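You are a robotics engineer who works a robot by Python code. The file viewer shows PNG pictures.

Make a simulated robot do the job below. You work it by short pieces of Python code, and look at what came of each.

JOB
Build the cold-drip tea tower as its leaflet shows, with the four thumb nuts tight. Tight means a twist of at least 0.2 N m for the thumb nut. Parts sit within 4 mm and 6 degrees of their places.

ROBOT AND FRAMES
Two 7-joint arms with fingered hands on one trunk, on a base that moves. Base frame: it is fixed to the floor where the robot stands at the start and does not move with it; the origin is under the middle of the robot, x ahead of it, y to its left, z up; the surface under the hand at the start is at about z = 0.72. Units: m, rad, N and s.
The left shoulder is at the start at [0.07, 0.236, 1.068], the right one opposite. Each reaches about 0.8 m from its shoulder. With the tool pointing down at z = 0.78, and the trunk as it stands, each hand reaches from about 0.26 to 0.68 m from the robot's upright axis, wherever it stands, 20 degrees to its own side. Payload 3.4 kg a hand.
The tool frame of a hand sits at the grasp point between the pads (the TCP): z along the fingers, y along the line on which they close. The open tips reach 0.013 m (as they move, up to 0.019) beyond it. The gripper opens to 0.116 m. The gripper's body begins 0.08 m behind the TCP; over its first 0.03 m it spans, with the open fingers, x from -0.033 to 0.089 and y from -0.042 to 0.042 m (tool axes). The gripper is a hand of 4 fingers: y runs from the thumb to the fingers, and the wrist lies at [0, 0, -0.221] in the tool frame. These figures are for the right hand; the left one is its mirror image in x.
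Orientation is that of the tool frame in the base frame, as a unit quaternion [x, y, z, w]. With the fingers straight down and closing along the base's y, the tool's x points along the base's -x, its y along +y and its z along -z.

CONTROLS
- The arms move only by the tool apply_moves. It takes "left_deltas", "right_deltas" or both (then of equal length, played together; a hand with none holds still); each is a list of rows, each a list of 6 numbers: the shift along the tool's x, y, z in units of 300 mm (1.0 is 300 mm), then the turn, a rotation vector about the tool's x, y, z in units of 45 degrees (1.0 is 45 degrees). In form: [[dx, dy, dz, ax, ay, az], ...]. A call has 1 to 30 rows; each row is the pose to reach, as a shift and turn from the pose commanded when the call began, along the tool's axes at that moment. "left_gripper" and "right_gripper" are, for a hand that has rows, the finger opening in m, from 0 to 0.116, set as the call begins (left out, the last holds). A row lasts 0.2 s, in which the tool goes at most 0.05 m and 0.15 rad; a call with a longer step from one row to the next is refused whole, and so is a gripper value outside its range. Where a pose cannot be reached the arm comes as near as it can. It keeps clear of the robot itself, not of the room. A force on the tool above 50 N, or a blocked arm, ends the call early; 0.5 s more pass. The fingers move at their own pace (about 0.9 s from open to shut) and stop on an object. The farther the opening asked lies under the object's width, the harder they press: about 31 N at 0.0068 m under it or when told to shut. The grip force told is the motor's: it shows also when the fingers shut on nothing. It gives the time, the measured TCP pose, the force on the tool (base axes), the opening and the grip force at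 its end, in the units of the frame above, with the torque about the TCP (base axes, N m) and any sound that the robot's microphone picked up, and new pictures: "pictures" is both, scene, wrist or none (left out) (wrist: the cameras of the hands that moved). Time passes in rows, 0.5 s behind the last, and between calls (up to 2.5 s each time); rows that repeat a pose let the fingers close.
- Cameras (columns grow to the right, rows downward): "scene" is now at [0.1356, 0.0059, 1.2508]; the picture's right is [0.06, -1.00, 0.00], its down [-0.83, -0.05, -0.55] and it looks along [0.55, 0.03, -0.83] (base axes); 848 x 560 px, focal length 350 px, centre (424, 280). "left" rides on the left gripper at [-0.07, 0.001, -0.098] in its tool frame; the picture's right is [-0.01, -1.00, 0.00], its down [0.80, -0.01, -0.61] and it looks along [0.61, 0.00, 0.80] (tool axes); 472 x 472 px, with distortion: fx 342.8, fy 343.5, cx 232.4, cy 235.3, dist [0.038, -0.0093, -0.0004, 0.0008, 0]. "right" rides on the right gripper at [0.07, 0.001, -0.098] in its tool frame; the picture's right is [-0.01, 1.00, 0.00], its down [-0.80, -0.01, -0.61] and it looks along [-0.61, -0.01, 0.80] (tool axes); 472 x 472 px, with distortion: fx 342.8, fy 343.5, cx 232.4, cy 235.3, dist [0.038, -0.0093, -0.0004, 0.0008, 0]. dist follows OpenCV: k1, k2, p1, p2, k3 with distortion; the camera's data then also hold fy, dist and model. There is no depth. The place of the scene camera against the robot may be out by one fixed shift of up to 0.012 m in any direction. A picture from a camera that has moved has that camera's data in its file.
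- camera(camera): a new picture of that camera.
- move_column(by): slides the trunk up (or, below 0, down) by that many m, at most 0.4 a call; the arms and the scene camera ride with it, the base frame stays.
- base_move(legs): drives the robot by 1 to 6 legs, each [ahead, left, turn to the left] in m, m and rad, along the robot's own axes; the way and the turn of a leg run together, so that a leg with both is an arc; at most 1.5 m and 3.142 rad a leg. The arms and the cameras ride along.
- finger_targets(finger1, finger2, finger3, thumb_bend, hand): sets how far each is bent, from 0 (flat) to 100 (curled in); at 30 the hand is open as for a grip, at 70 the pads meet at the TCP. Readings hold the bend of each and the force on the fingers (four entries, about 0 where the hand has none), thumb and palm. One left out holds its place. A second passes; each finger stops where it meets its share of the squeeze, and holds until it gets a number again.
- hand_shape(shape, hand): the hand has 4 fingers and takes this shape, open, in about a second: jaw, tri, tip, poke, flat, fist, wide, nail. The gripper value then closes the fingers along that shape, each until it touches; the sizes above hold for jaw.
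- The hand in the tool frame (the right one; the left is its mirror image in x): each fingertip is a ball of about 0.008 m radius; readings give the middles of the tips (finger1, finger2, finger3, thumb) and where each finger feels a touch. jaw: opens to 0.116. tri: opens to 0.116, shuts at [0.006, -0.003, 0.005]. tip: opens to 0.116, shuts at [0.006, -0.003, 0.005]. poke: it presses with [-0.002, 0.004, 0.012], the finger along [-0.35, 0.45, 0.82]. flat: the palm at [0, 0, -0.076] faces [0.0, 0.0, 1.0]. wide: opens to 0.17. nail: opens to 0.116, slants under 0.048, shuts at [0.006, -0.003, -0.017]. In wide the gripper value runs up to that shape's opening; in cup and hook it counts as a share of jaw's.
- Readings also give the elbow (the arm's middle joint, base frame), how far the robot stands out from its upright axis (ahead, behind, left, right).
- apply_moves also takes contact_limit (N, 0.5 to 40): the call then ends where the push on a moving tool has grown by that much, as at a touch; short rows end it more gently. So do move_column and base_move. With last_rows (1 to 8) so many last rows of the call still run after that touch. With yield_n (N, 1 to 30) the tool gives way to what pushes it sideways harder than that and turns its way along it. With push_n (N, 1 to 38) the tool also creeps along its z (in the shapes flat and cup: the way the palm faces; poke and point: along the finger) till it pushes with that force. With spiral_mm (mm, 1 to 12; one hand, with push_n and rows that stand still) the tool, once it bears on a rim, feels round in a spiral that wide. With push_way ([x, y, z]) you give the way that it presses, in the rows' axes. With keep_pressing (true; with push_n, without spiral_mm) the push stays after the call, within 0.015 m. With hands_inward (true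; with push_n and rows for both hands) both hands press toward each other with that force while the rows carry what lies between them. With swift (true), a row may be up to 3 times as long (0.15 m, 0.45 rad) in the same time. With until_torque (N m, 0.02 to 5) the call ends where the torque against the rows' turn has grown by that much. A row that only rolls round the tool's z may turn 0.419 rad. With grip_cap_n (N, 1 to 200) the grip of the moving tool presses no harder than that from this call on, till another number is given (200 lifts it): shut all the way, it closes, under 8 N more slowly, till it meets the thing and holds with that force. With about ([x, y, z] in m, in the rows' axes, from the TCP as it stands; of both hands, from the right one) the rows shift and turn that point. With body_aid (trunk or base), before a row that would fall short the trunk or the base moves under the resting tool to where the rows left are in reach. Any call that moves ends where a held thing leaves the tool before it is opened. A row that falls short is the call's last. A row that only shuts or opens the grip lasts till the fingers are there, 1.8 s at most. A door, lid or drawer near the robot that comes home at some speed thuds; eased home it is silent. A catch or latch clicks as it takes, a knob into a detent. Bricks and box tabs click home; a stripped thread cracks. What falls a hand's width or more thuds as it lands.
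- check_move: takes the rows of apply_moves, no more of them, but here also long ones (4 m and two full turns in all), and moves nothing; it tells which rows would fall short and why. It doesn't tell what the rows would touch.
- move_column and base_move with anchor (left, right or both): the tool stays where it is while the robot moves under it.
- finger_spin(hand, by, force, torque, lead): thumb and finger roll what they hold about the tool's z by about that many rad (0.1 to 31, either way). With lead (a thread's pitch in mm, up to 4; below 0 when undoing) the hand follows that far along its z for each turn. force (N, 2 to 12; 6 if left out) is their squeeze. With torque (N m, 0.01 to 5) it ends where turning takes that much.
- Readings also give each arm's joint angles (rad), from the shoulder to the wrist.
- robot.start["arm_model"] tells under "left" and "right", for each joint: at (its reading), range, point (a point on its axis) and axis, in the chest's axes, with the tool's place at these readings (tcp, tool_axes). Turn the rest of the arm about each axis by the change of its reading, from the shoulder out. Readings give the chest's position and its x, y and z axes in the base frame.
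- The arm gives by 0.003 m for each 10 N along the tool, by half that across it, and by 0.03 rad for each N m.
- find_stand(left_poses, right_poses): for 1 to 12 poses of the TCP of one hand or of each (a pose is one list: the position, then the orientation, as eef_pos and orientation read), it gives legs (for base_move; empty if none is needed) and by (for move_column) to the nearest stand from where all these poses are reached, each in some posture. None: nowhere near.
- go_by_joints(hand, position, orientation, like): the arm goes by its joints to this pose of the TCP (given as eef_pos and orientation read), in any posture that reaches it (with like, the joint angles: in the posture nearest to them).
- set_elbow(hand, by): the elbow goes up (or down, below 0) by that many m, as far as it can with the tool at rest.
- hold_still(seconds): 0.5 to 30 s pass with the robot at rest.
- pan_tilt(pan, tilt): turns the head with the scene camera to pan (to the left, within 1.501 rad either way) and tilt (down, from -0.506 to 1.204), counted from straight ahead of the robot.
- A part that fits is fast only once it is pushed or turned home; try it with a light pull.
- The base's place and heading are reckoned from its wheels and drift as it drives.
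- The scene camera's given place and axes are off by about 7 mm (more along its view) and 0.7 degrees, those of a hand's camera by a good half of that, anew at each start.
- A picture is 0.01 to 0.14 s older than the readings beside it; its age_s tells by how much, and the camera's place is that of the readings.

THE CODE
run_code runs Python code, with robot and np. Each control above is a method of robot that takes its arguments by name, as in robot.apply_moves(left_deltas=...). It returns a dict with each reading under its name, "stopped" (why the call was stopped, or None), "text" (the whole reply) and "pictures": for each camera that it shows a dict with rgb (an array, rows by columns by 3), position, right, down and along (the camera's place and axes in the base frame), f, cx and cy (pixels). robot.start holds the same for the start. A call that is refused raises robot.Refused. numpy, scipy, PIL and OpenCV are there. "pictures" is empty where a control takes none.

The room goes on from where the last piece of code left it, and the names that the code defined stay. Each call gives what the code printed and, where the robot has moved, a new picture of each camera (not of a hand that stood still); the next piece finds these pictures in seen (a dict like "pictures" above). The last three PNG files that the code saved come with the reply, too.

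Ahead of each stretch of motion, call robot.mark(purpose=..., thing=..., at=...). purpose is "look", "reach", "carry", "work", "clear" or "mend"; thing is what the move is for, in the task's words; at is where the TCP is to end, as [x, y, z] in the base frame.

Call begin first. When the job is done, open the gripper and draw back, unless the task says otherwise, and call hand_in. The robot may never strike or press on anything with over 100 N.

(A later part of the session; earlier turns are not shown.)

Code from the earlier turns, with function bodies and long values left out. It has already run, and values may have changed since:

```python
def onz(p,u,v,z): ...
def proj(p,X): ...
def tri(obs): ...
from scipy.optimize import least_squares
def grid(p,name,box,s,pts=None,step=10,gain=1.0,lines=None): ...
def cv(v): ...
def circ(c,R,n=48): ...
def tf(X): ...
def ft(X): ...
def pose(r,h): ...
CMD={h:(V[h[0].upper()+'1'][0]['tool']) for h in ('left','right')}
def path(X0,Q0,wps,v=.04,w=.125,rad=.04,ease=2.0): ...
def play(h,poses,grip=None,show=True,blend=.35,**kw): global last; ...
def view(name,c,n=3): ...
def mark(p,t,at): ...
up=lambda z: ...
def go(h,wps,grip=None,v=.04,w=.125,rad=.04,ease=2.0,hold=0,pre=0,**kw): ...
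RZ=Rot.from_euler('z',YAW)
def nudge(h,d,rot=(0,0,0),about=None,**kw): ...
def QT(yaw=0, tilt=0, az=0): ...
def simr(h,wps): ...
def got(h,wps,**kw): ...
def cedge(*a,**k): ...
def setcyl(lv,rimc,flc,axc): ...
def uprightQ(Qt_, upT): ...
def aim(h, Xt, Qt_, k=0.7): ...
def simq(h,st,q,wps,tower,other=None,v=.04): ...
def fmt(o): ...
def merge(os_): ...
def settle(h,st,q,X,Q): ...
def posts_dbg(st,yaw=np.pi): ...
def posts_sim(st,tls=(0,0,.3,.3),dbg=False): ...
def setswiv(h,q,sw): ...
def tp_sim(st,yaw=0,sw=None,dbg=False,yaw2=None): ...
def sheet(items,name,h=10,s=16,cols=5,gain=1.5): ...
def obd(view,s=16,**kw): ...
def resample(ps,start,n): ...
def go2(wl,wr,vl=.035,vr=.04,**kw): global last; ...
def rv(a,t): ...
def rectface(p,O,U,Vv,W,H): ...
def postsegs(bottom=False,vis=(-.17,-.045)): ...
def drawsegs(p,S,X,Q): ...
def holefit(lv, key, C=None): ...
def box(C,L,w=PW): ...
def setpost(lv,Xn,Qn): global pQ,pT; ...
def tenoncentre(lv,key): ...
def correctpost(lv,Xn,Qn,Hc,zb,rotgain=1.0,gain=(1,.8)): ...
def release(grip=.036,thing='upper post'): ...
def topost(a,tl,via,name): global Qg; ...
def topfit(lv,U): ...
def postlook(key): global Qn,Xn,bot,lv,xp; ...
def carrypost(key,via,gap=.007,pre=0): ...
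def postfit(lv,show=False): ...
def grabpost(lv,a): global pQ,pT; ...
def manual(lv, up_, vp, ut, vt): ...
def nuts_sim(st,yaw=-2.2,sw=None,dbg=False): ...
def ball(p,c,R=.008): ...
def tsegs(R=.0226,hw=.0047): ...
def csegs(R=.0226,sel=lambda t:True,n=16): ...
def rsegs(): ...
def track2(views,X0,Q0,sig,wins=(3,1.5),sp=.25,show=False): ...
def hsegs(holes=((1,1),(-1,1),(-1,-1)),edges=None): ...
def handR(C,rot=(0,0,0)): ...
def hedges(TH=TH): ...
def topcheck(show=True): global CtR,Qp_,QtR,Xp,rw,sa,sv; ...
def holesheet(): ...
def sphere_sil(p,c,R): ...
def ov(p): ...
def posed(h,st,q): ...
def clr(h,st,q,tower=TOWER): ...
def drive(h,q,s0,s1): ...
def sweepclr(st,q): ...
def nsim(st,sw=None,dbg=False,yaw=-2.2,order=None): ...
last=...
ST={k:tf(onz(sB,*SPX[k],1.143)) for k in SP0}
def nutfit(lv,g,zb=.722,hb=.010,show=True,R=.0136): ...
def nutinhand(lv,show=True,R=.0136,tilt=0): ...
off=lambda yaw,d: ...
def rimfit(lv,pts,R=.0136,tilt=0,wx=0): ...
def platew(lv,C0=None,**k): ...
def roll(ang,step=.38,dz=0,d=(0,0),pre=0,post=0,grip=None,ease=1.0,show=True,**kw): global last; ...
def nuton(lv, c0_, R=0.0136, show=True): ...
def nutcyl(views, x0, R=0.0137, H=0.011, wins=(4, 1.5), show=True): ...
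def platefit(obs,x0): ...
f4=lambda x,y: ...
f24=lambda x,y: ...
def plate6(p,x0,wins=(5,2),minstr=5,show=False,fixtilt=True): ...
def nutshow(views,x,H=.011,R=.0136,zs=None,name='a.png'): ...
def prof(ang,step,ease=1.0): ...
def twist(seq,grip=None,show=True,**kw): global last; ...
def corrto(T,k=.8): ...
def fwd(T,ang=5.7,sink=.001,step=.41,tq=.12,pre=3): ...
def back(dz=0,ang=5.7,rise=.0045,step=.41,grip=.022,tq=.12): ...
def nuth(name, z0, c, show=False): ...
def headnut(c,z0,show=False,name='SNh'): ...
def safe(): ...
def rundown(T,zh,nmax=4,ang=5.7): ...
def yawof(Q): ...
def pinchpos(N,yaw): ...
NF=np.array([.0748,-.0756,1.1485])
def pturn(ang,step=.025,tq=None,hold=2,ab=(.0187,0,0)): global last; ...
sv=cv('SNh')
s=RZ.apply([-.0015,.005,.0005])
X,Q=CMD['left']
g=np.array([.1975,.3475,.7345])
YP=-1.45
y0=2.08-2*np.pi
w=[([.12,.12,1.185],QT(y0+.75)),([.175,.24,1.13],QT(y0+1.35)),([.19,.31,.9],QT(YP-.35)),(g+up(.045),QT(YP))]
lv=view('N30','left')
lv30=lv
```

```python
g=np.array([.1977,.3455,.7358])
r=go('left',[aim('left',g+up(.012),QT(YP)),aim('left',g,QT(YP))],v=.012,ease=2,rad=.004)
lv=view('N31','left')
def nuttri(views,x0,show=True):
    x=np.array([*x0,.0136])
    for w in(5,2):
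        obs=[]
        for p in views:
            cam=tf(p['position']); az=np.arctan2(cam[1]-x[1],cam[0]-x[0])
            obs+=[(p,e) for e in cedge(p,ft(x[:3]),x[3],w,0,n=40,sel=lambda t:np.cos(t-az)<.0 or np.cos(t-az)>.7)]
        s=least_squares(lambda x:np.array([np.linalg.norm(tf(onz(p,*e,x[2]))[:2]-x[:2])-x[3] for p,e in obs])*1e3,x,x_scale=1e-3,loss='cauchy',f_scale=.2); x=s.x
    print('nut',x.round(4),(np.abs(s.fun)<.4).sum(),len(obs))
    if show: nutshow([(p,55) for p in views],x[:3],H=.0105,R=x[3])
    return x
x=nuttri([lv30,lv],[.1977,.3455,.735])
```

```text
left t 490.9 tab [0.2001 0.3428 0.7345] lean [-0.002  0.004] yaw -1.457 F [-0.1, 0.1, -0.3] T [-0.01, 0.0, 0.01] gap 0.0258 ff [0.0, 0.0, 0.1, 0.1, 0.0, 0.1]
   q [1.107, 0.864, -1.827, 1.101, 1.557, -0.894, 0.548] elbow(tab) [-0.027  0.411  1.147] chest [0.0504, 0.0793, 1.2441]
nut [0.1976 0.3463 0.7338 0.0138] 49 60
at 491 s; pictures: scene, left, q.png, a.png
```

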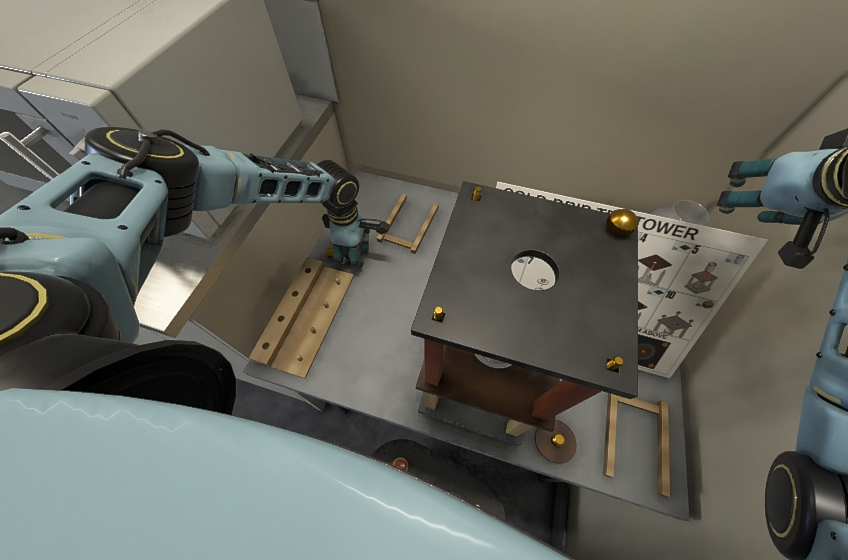

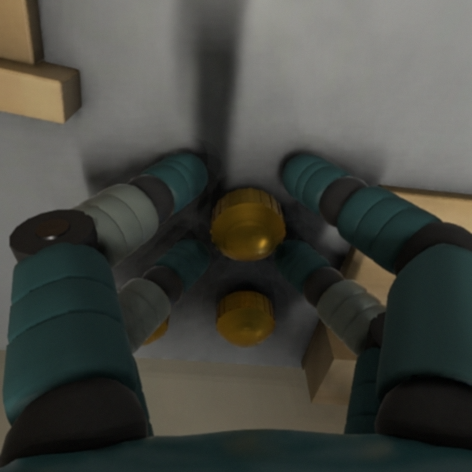

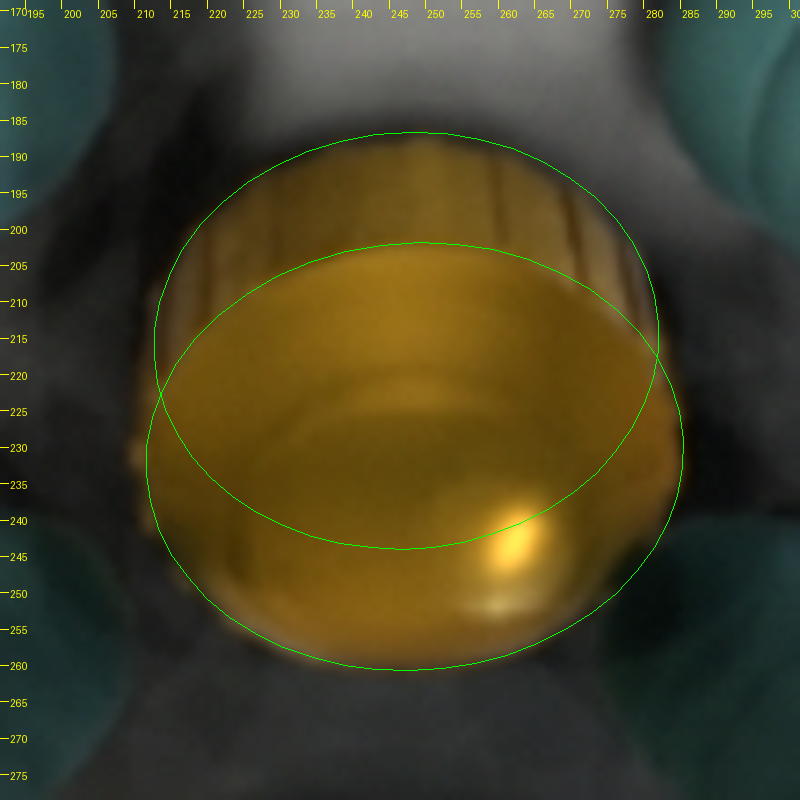

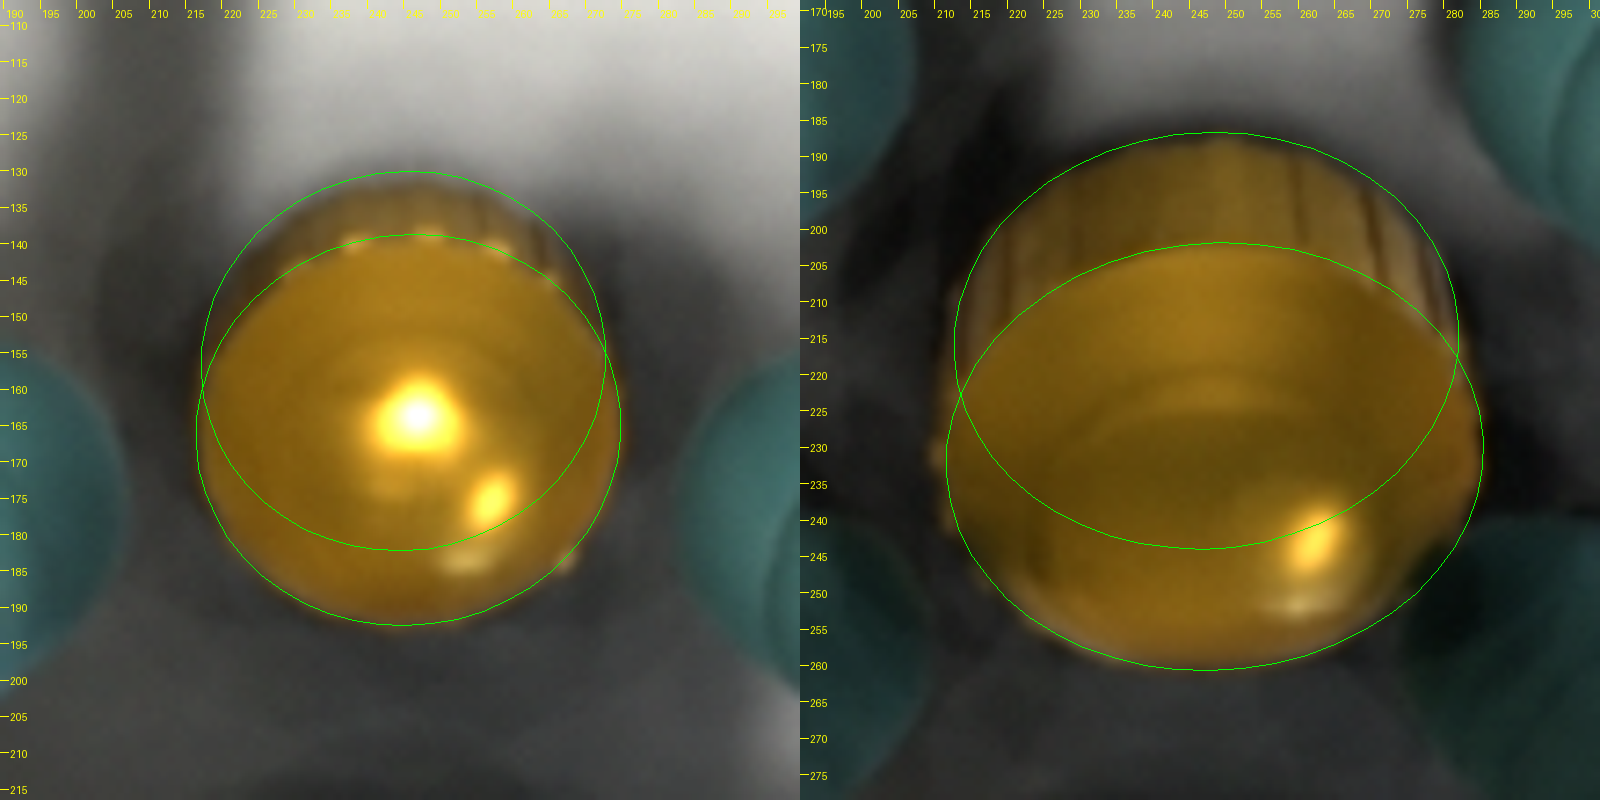

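```python
sv=view('SN31','scene',n=4); p=plate6(sv,[0,-.001,1.130,0])
c=np.array([p[0]+.075+.075*p[3],p[1]-.075+.075*p[3],p[2]+.015])
u,v=proj(sv,ft(c))[0]
grid(sv,'a.png',(int(u)-26,int(v)-20,int(u)+24,int(v)+26),20,gain=2.2,step=5,lines=[proj(sv,circ(ft(c+up(dz)),.0138)) for dz in(0,-.0105,-.015)])
im=np.hstack([lv30['rgb'][10:110,40:140],lv['rgb'][50:150,10:110]]); grid(im,'b.png',(0,0,200,100),8,gain=1.5,step=5)
grid(lv,'c.png',(200,270,290,360),10,gain=2.5,step=5)
```

```text
plate6 [ 0.0001 -0.0014  1.1304 -0.0001] [9, 22, 22, 20] 19
at 491 s; pictures: a.png, b.png, c.png
```

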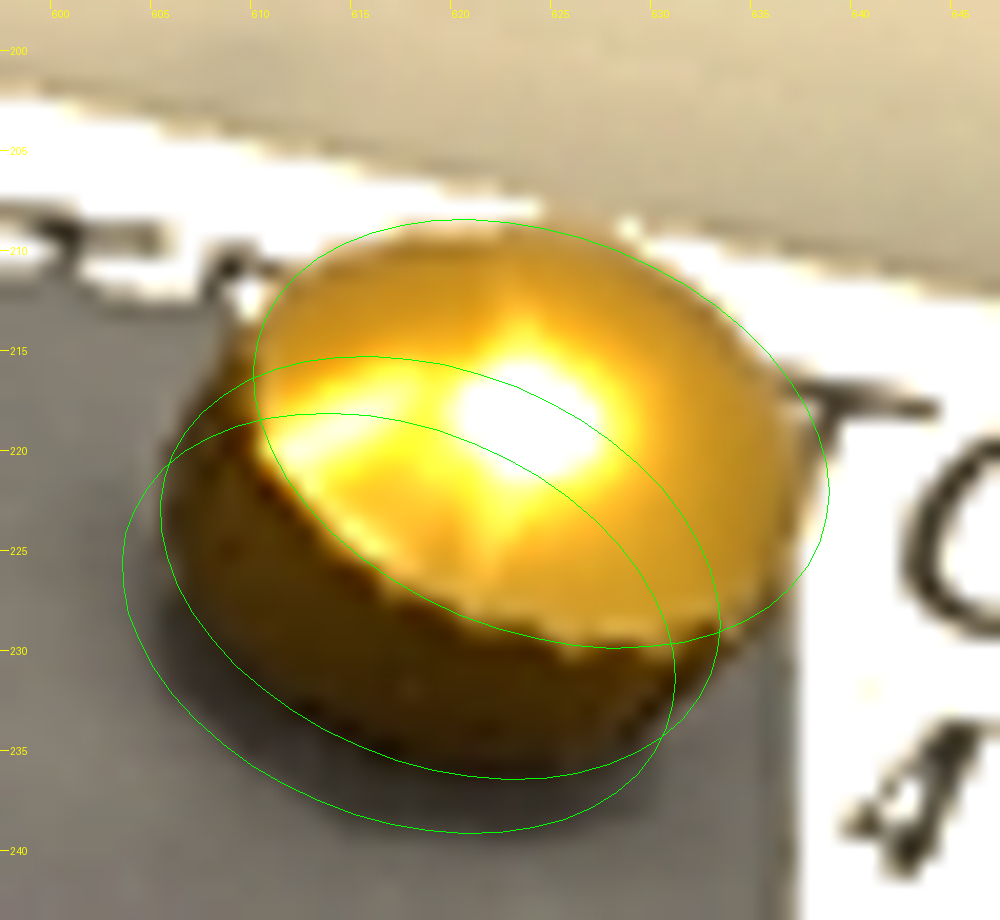

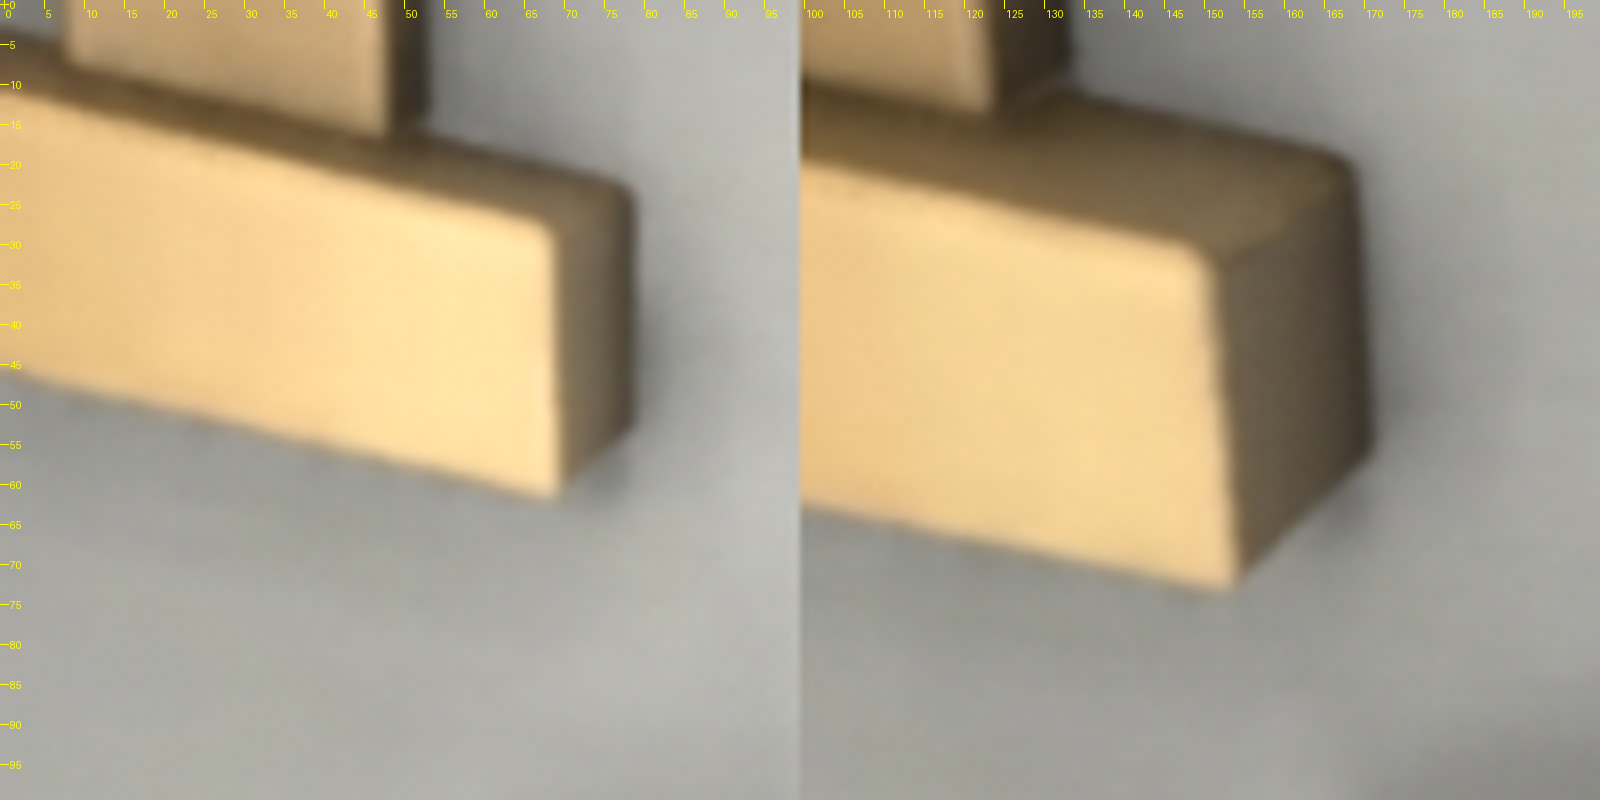

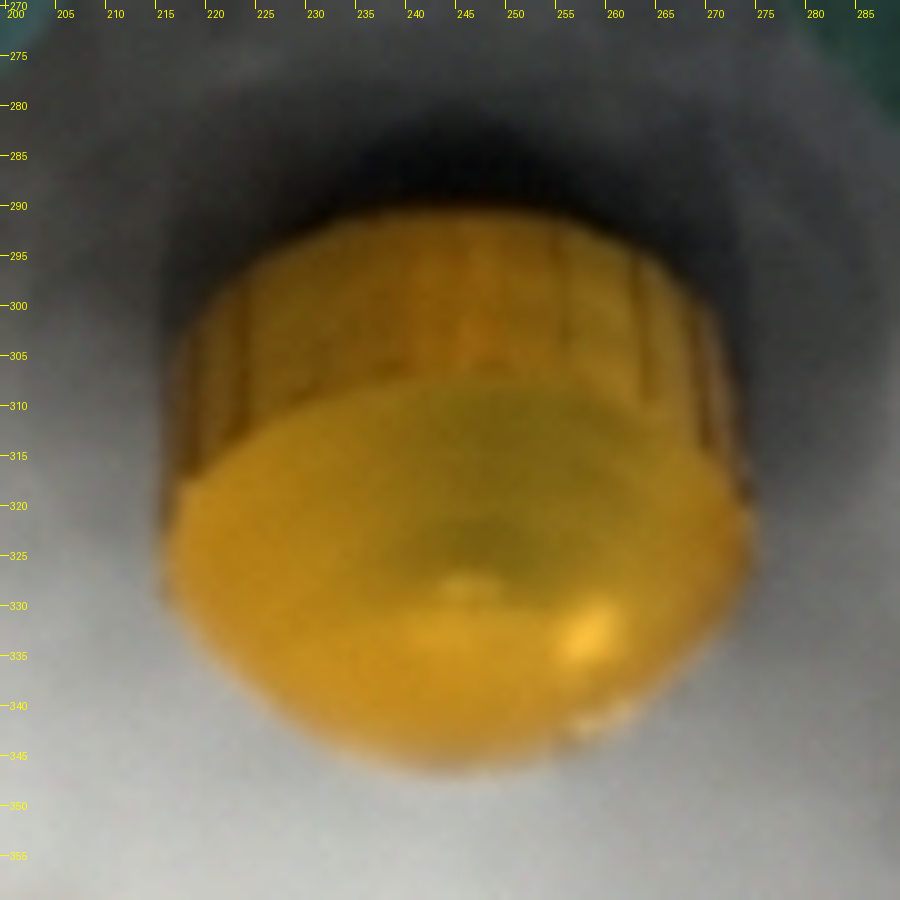

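```python
for a,b in(((118.7,32.2),(78.9,69.2)),((118.9,63),(81.4,105.9)),((108.4,37.5),(60.3,81)),((108.8,71.8),(64,123.3))):
    P,e=tri([(lv30,*a),(lv,*b)]); print(tf(P).round(4),e)
X,Q=CMD['left']; s=corrto([.1976,.3463,.735],.75)
r=play('left',[(X+s*.6,Q)]+[(X+s,Q)]*4,grip=0.0,grip_cap_n=200,blend=0)
print(last['left_fingertips']); lv=view('N32','left'); grid(lv,'a.png',(180,170,300,280),7,gain=1.7)
```

```text
[0.2558 0.3004 0.7222] [0.0003, 0.0003]
[0.2572 0.312  0.7203] [0.0004, 0.0004]
[0.2561 0.3004 0.7359] [0.0003, 0.0003]
[0.2573 0.3122 0.7353] [0.0003, 0.0003]
left t 492.5 tab [0.1989 0.3449 0.7363] lean [-0.002  0.004] yaw -1.457 F [1.6, 0.1, 0.1] T [0.0, 0.0, -0.01] gap 0.0001 ff [0.1, 0.0, 0.1, 0.0, 0.1, 0.1]
   q [1.108, 0.873, -1.827, 1.114, 1.552, -0.892, 0.552] elbow(tab) [-0.031  0.418  1.151] chest [0.0506, 0.0794, 1.2441]
[[-0.0191, 0.0047, 0.003], [0.0196, 0.0033, 0.0021], [0.0185, -0.0034, 0.0023], [-0.0181, -0.0023, 0.0018]]
at 493 s; pictures: scene, left, a.png
```

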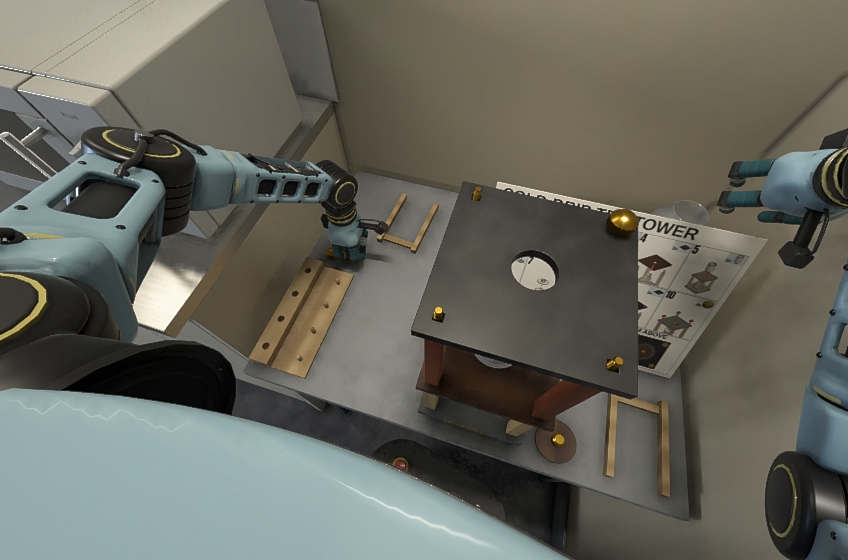

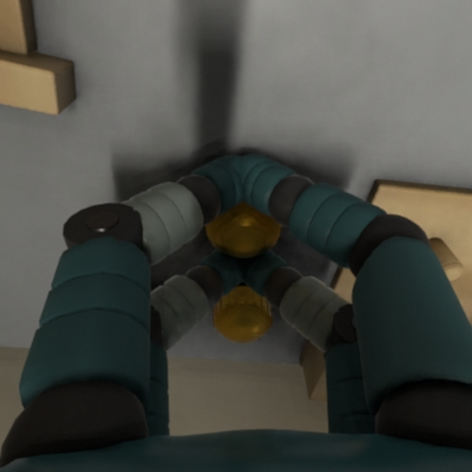

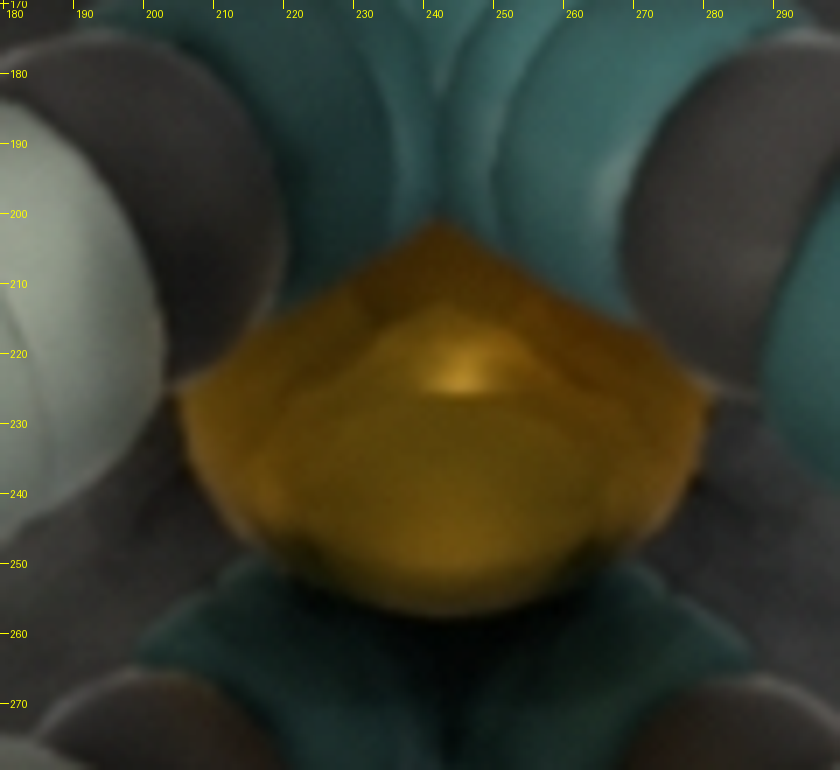

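```python
sheet([(sv,ft(ST[k])) for k in('FL','NL','NR')],'b.png',h=12,s=16,cols=3,gain=1.2)
YS=-.78; hv=ST['NL']+[.004,.04,.036]
w=[([.199,.345,.80],QT(YP)),([.17,.26,1.0],QT(-1.3)),([.10,.19,1.182],QT(-1.05)),(hv,QT(YS))]
simr('left',w)
mark('carry','thumb nut',ft(ST['NL']+up(.008)))
r=got('left',w,v=.04,rad=.05)
lv=view('N33','left'); sv=view('SN33','scene')
u,v=proj(lv,ft(ST['NL']))[0]; grid(lv,'a.png',(int(u)-40,int(v)-40,int(u)+40,int(v)+40),9,gain=1.6,step=5,lines=[proj(lv,circ(ft(ST['NL']+up(dz)),R)) for dz,R in((.001,.003),(-.012,.004))])
```

```text
sim err 0.000 jl 0.09 sw 0.23 E [-0.03  0.41  1.35] q [ 2.09  0.85 -1.37  2.42  2.25 -1.68  2.58] {'micro': 0.031}
left t 497.3 tab [-0.0737  0.1126  1.1796] lean [0.005 0.003] yaw -0.786 F [0.5, 0.1, -0.5] T [0.01, 0.0, 0.0] gap 0.0001 ff [0.1, 0.0, 0.0, 0.0, 0.0, 0.1]
   q [2.114, 0.841, -1.386, 2.416, 2.25, -1.674, 2.578] elbow(tab) [-0.03   0.413  1.357] chest [0.0498, 0.0799, 1.2446]
at 497 s; pictures: scene, left, t.png, b.png, a.png
```

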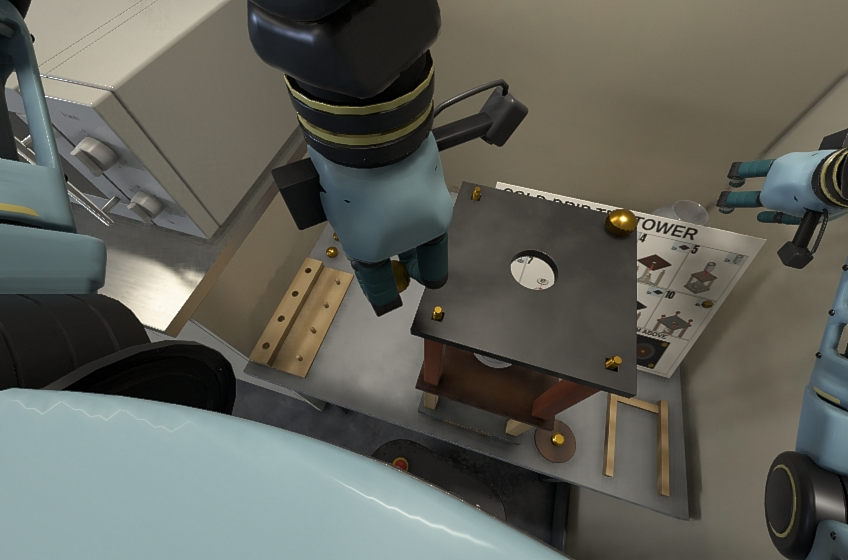

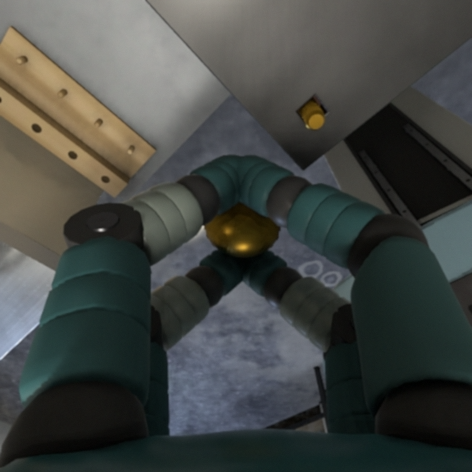

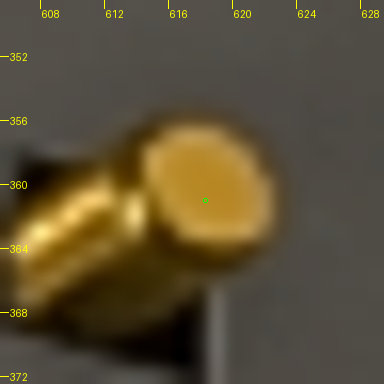

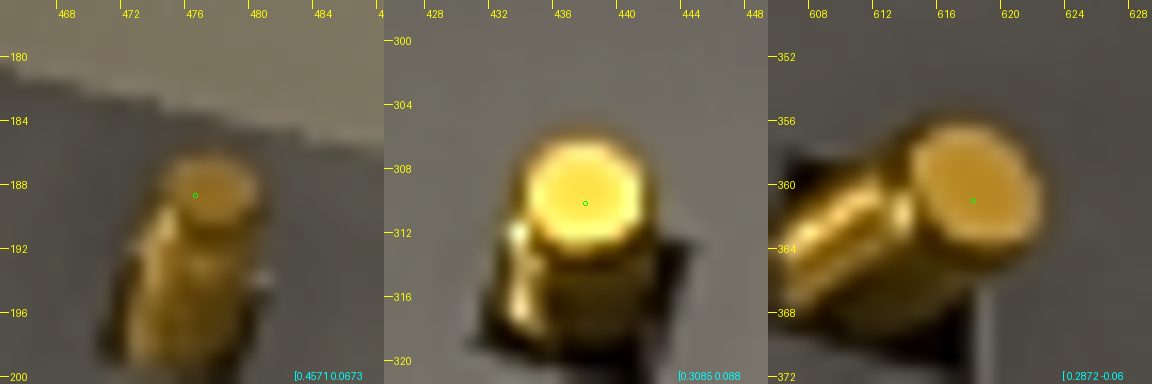

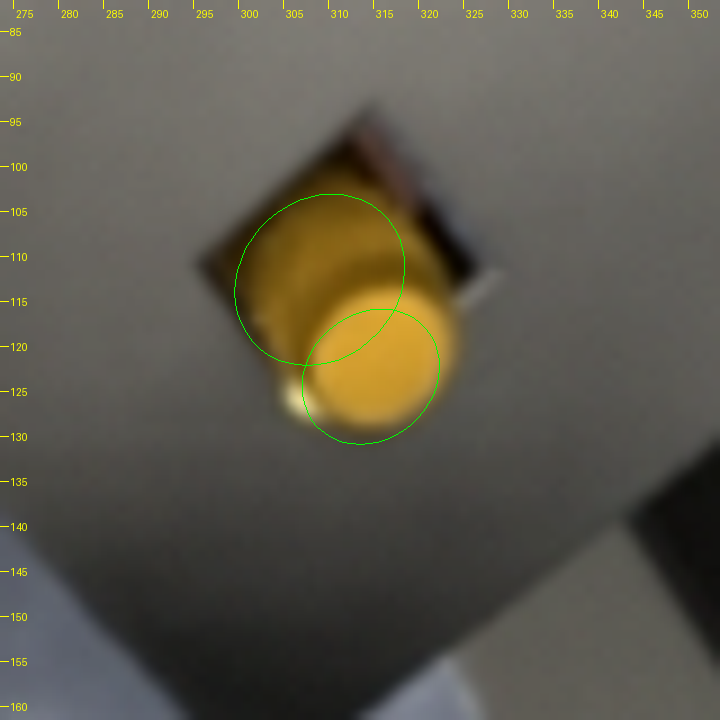

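```python
pw=plate6(lv,[0,-.001,1.131,0]); ph=plate6(sv,[0,-.001,1.130,0])
for z in(1.143,1.1445): print(z,tf(onz(lv,315.7,120.8,z)).round(4))
s31=cv('SN31'); print(tf(onz(s31,437.9,309.3,1.1433)).round(4))
print(rimfit(lv,[(205,228),(207,238),(213,246),(224,253.5),(243,257.5),(262,254),(275,245),(281,228)],R=.0138,wx=2))
```

```text
plate6 [ 0.0773 -0.0313  1.2806  0.0007] [0, 0, 0, 0] 0
plate6 [ 0.0004 -0.0017  1.1297 -0.0015] [15, 5, 22, 15] 20
1.143 [-0.0753  0.0732  1.143 ]
1.1445 [-0.0746  0.0731  1.1445]
[-0.0748  0.0744  1.1433]
tilt 0 c [-0.     -0.0004 -0.0008] [ 0.16  0.2  -0.05 -0.19 -0.21  0.15  0.34 -0.16 -0.02]
[-0.     -0.0004 -0.0008]
at 497 s; pictures: none, as the robot has not moved
```

```python
def seat(T,yaw,ztop=1.1635,lim=2.5):
    X,_=pose(last,'left'); d=tf(X)-T; d[2]=0; d*=.008/max(np.linalg.norm(d),1e-6)
    go('left',[aim('left',np.array([*T[:2],ztop+.008])+d,QT(yaw)),aim('left',[*T[:2],ztop],QT(yaw))],v=.012,ease=2,rad=.006)
    X,Q=pose(last,'left'); e=np.array(T)-tf(X); e[2]=0; print('   offset',e.round(4))
    if np.linalg.norm(e)>.0022:
        nudge('left',e*.8,v=.002); X,Q=pose(last,'left'); e=np.array(T)-tf(X); e[2]=0; print('   offset',e.round(4))
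    X,Q=CMD['left']; s=RZ.apply(e*.85)
    return go('left',[(X+s+up(-.0015),Q),(X+s+up(-.017),Q)],v=.0012,ease=0,rad=.0003,contact_limit=lim)
T_=np.array([-.0745,.0736,1.15])
r=seat(T_,YS)
lv=view('N34','left'); sv=view('SN34','scene'); grid(lv,'a.png',(180,170,300,280),7,gain=1.7); ph=plate6(sv,[0,-.001,1.130,0])
```

```text
left t 499.2 tab [-0.0741  0.0736  1.1615] lean [ 0.006 -0.002] yaw -0.777 F [-0.4, -1.1, -1.4] T [0.05, 0.03, 0.01] gap 0.0001 ff [0.0, 0.0, 0.1, 0.0, 0.0, 0.0]
   q [2.086, 0.674, -1.44, 2.361, 2.168, -1.59, 2.663] elbow(tab) [-0.009  0.369  1.362] chest [0.0498, 0.0797, 1.2446]
   offset [-0.0004  0.      0.    ]
left t 502.2 tab [-0.0733  0.0731  1.1512] lean [0.004 0.001] yaw -0.777 F [-0.1, 0.4, -0.5] T [0.03, -0.02, 0.0] gap 0.0001 ff [0.0, 0.0, 0.0, 0.0, 0.0, 0.0]
   q [2.066, 0.677, -1.461, 2.384, 2.136, -1.573, 2.672] elbow(tab) [-0.007  0.372  1.356] chest [0.0499, 0.0797, 1.2445]
   | stopped in row 13 (left hand): the force on the tool changed by as much as was asked; the commanded pose now lies on the row's line, as far along as the tool got
plate6 [ 0.0013 -0.0014  1.1299 -0.0091] [5, 4, 18, 21] 18
at 502 s; pictures: scene, left, a.png
```

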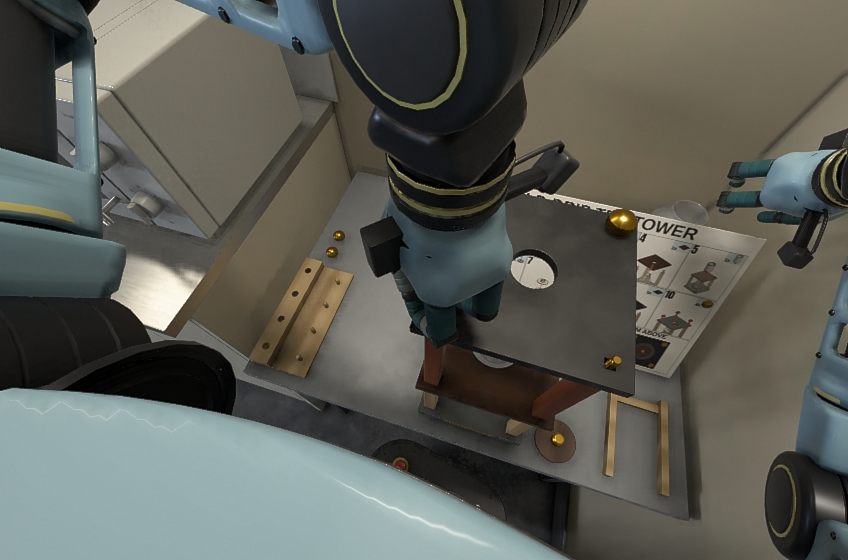

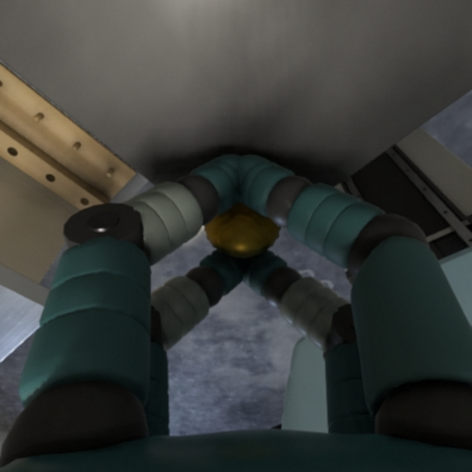

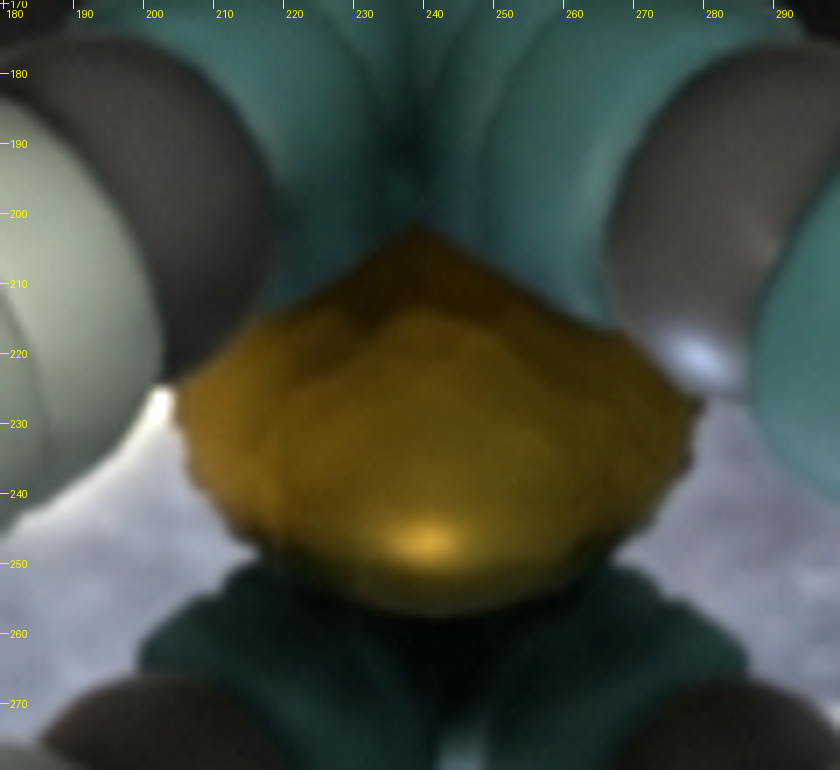

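```python
mark('work','thumb nut',ft([*T_[:2],1.148]))
s=corrto([*T_[:2],1.1512],.7)+up(-.0003); ang=5.5
seq=[(s*min(1,u*6)+up(-.0012*u),ang*u) for u in prof(ang,.36)]
X0,Q0=CMD['left']; print(robot.check_move(left_deltas=[[*map(float,Q0.inv().apply(s_)/.3),0.,0.,float(a/(np.pi/4))] for s_,a in seq])['text'].split('\n')[0])
r=twist(seq,until_torque=.1)
def centred(lv,show=False):
    # nut's sideways offset in the fingers from its left and right outline
    g_=lv['rgb'].astype(float); row=g_[229:236,185:300].mean(0); m=(row[:,0]-row[:,2])/(row.sum(1)+20)
    i=np.where(m>.13)[0]+185
    if show: grid(lv,'a.png',(180,170,300,280),7,gain=1.7)
    c=(i.min()+i.max())/2 if len(i) else np.nan; print('   nut outline u',(i.min(),i.max()) if len(i) else None,'offset mm %.1f'%((c-242)*.36)); return (c-242)*.00036
lv=view('N35','left'); centred(lv,True); sv=view('SN35','scene'); ph=plate6(sv,[0,-.001,1.130,0])
```

```text
every row is in reach
t 506.7 [-0.0731  0.0744  1.149 ] lean [-0.004  0.002] dJ7 5.36 J7 -2.69 F [0.5, 0.3, 0.2] T [-0.01, -0.01, 0.0] ff [0.0, 0.0, 0.0, 0.0] |  []
   nut outline u (np.int64(203), np.int64(281)) offset mm 0.0
plate6 [ 0.0011 -0.0016  1.1295 -0.0065] [14, 0, 18, 17] 19
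at 507 s; pictures: scene, left, a.png
```

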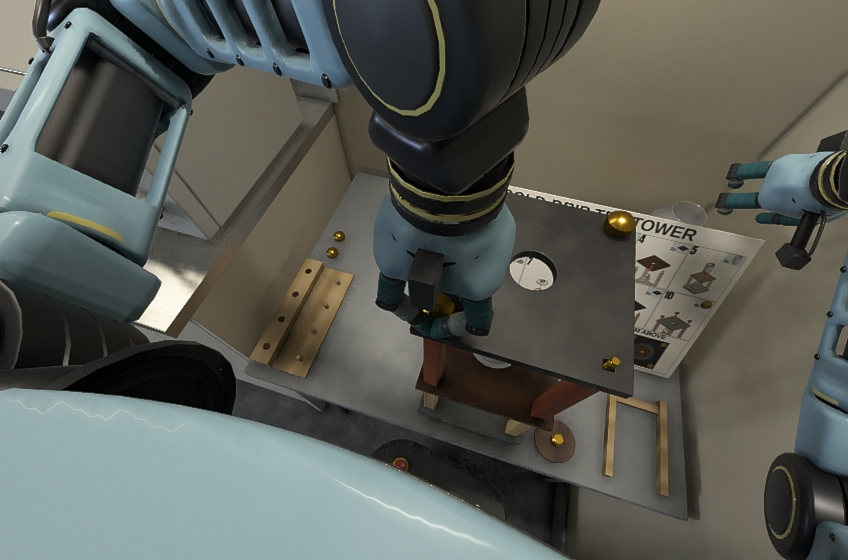

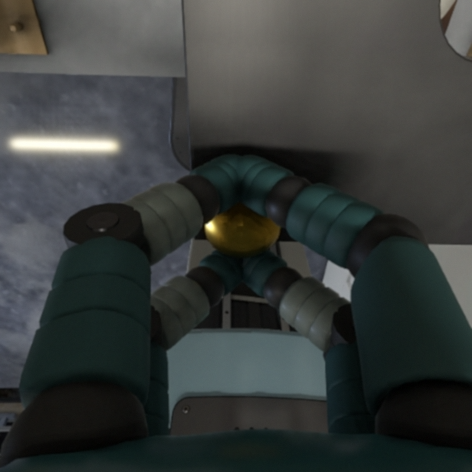

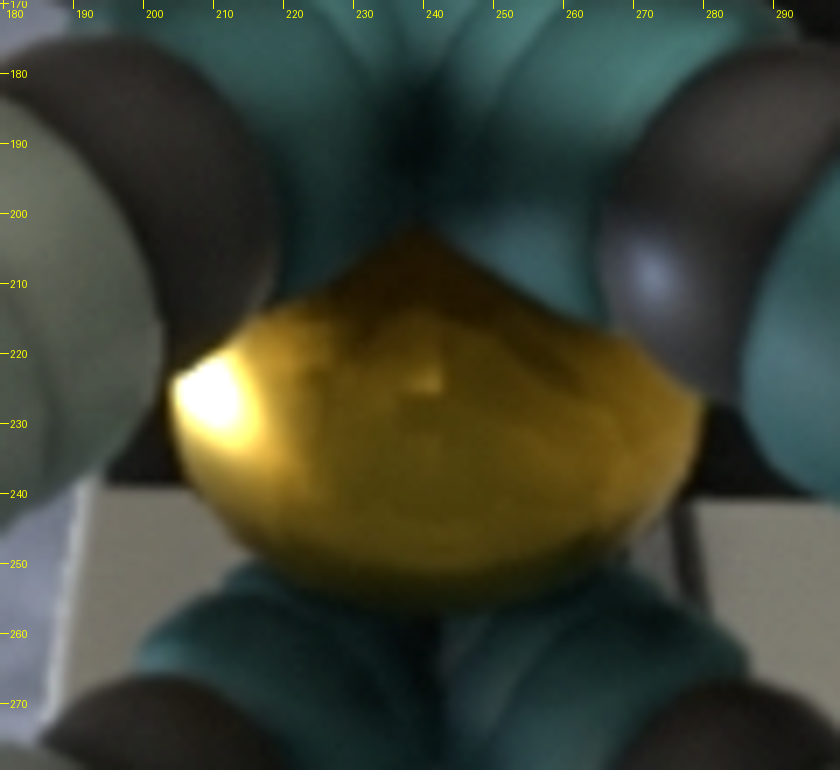

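```python
r=back(ang=5.7)
lv=view('N36','left'); sv=view('SN36','scene'); ph=plate6(sv,[0,-.001,1.130,0]); nutshow([(lv,60)],np.array([-.0745,.0735,1.150]),H=.0105,R=.0138)
s=corrto([*T_[:2],1.149],.75)
r=twist([(s,0)]*3,grip=.0008); print(last['left_fingertips'],last['left_finger_gap'],last['left_grip_force'])
lv=view('N37','left'); grid(lv,'b.png',(180,150,300,280),6,gain=1.7)
```

```text
t 510.9 [-0.0724  0.074   1.149 ] lean [0. 0.] dJ7 -5.29 J7 2.60 F [0.7, 0.1, 0.8] T [-0.02, 0.0, 0.02] ff [0.0, 0.0, 0.0, 0.0] |  []
plate6 [ 0.0005 -0.0011  1.1306 -0.0037] [4, 6, 15, 21] 20
t 512.1 [-0.0731  0.0737  1.149 ] lean [0. 0.] dJ7 -0.00 J7 2.60 F [-0.7, -0.5, 0.7] T [-0.02, 0.0, 0.01] ff [0.0, 2.0, 1.8, 0.1] |  ['left_touch: [-, [0.0128, 0.0067, 0.005], [0.0138, -0.0037, 0.0049], -]']
[[-0.0188, 0.0066, 0.0059], [0.0196, 0.0096, 0.0052], [0.0191, -0.0068, 0.0053], [-0.0179, -0.0065, 0.0054]] 0.0001 26.9
at 512 s; pictures: scene, left, q.png, a.png, b.png
```

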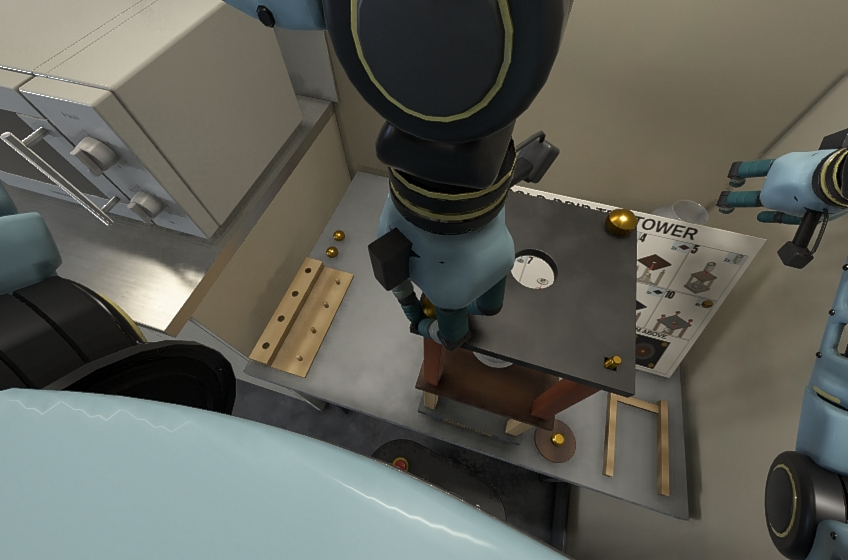

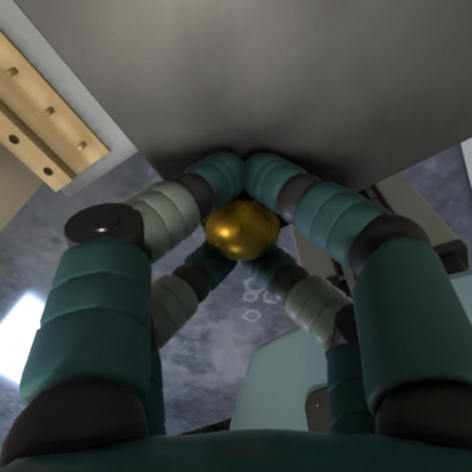

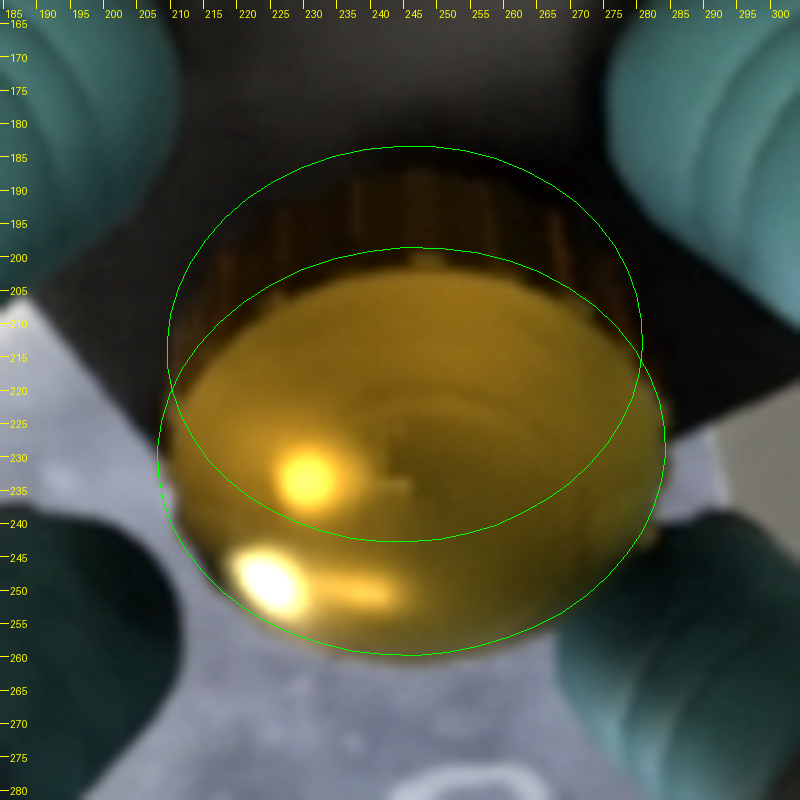

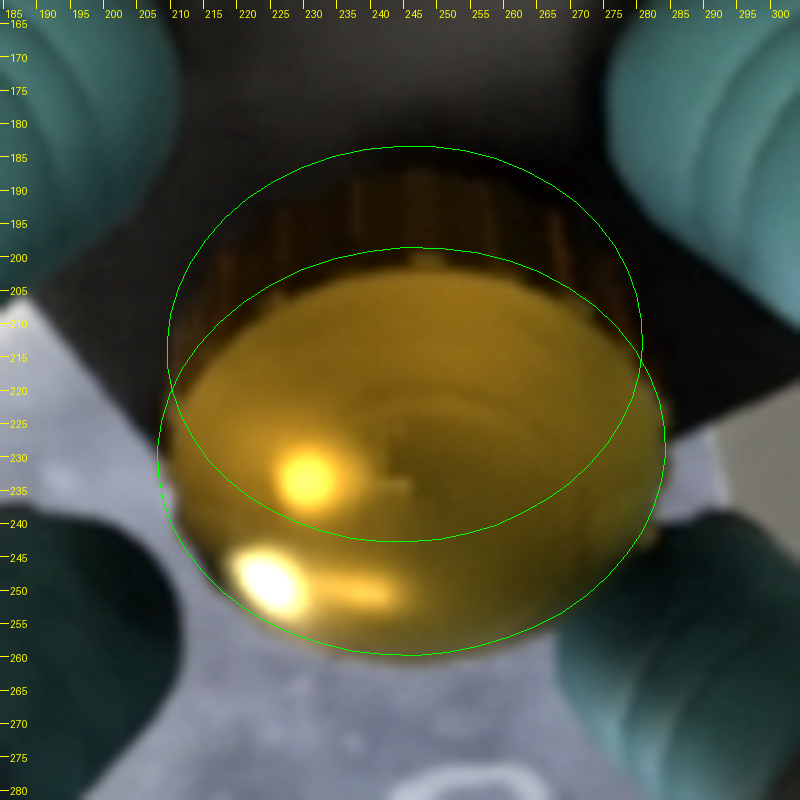

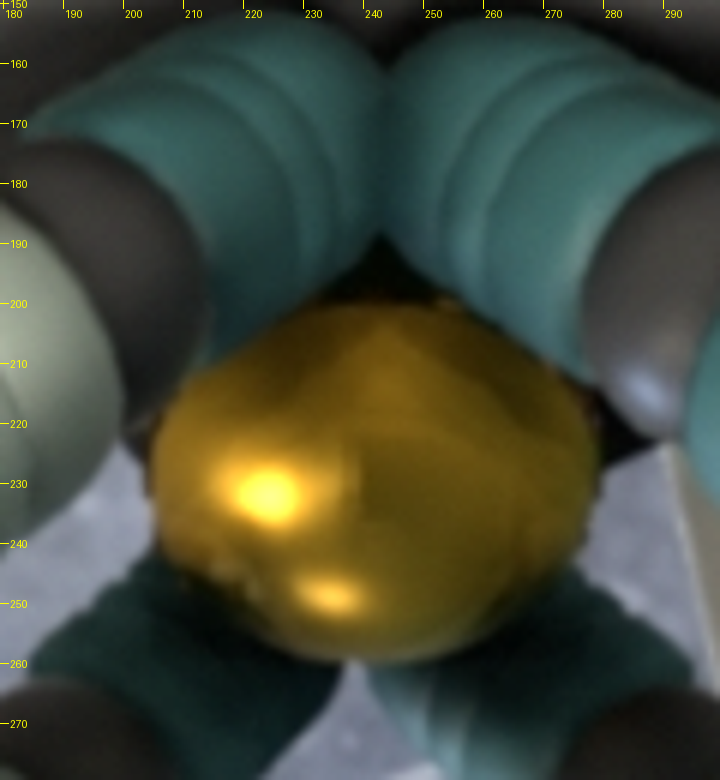

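```python
print(tf(last['left_elbow']).round(3),last['left_joint angles'])
ang=5.7; r=twist([(up(-.0008*u),ang*u) for u in prof(ang,.41)],until_torque=.08); print(last['left_fingertips'],last['left_grip_force'])
lv=view('N38','left'); o=centred(lv,True); sv=view('SN38','scene'); ph=plate6(sv,[0,-.001,1.130,0])
```

```text
[-0.085  0.367  1.449] [2.635, 0.609, -1.944, 2.386, 2.403, -1.243, 2.602]
t 516.3 [-0.0738  0.0746  1.1478] lean [-0.006 -0.004] dJ7 5.28 J7 -2.68 F [0.2, -0.7, -0.1] T [0.04, -0.01, 0.03] ff [0.0, 0.1, 0.0, 0.1] |  []
[[-0.019, 0.0042, 0.0036], [0.0192, 0.0033, 0.003], [0.0191, -0.0035, 0.0031], [-0.0187, -0.0009, 0.0019]] 31.1
   nut outline u (np.int64(203), np.int64(282)) offset mm 0.2
plate6 [ 0.0011 -0.0014  1.1299 -0.0047] [2, 4, 18, 20] 19
at 516 s; pictures: scene, left, a.png
```

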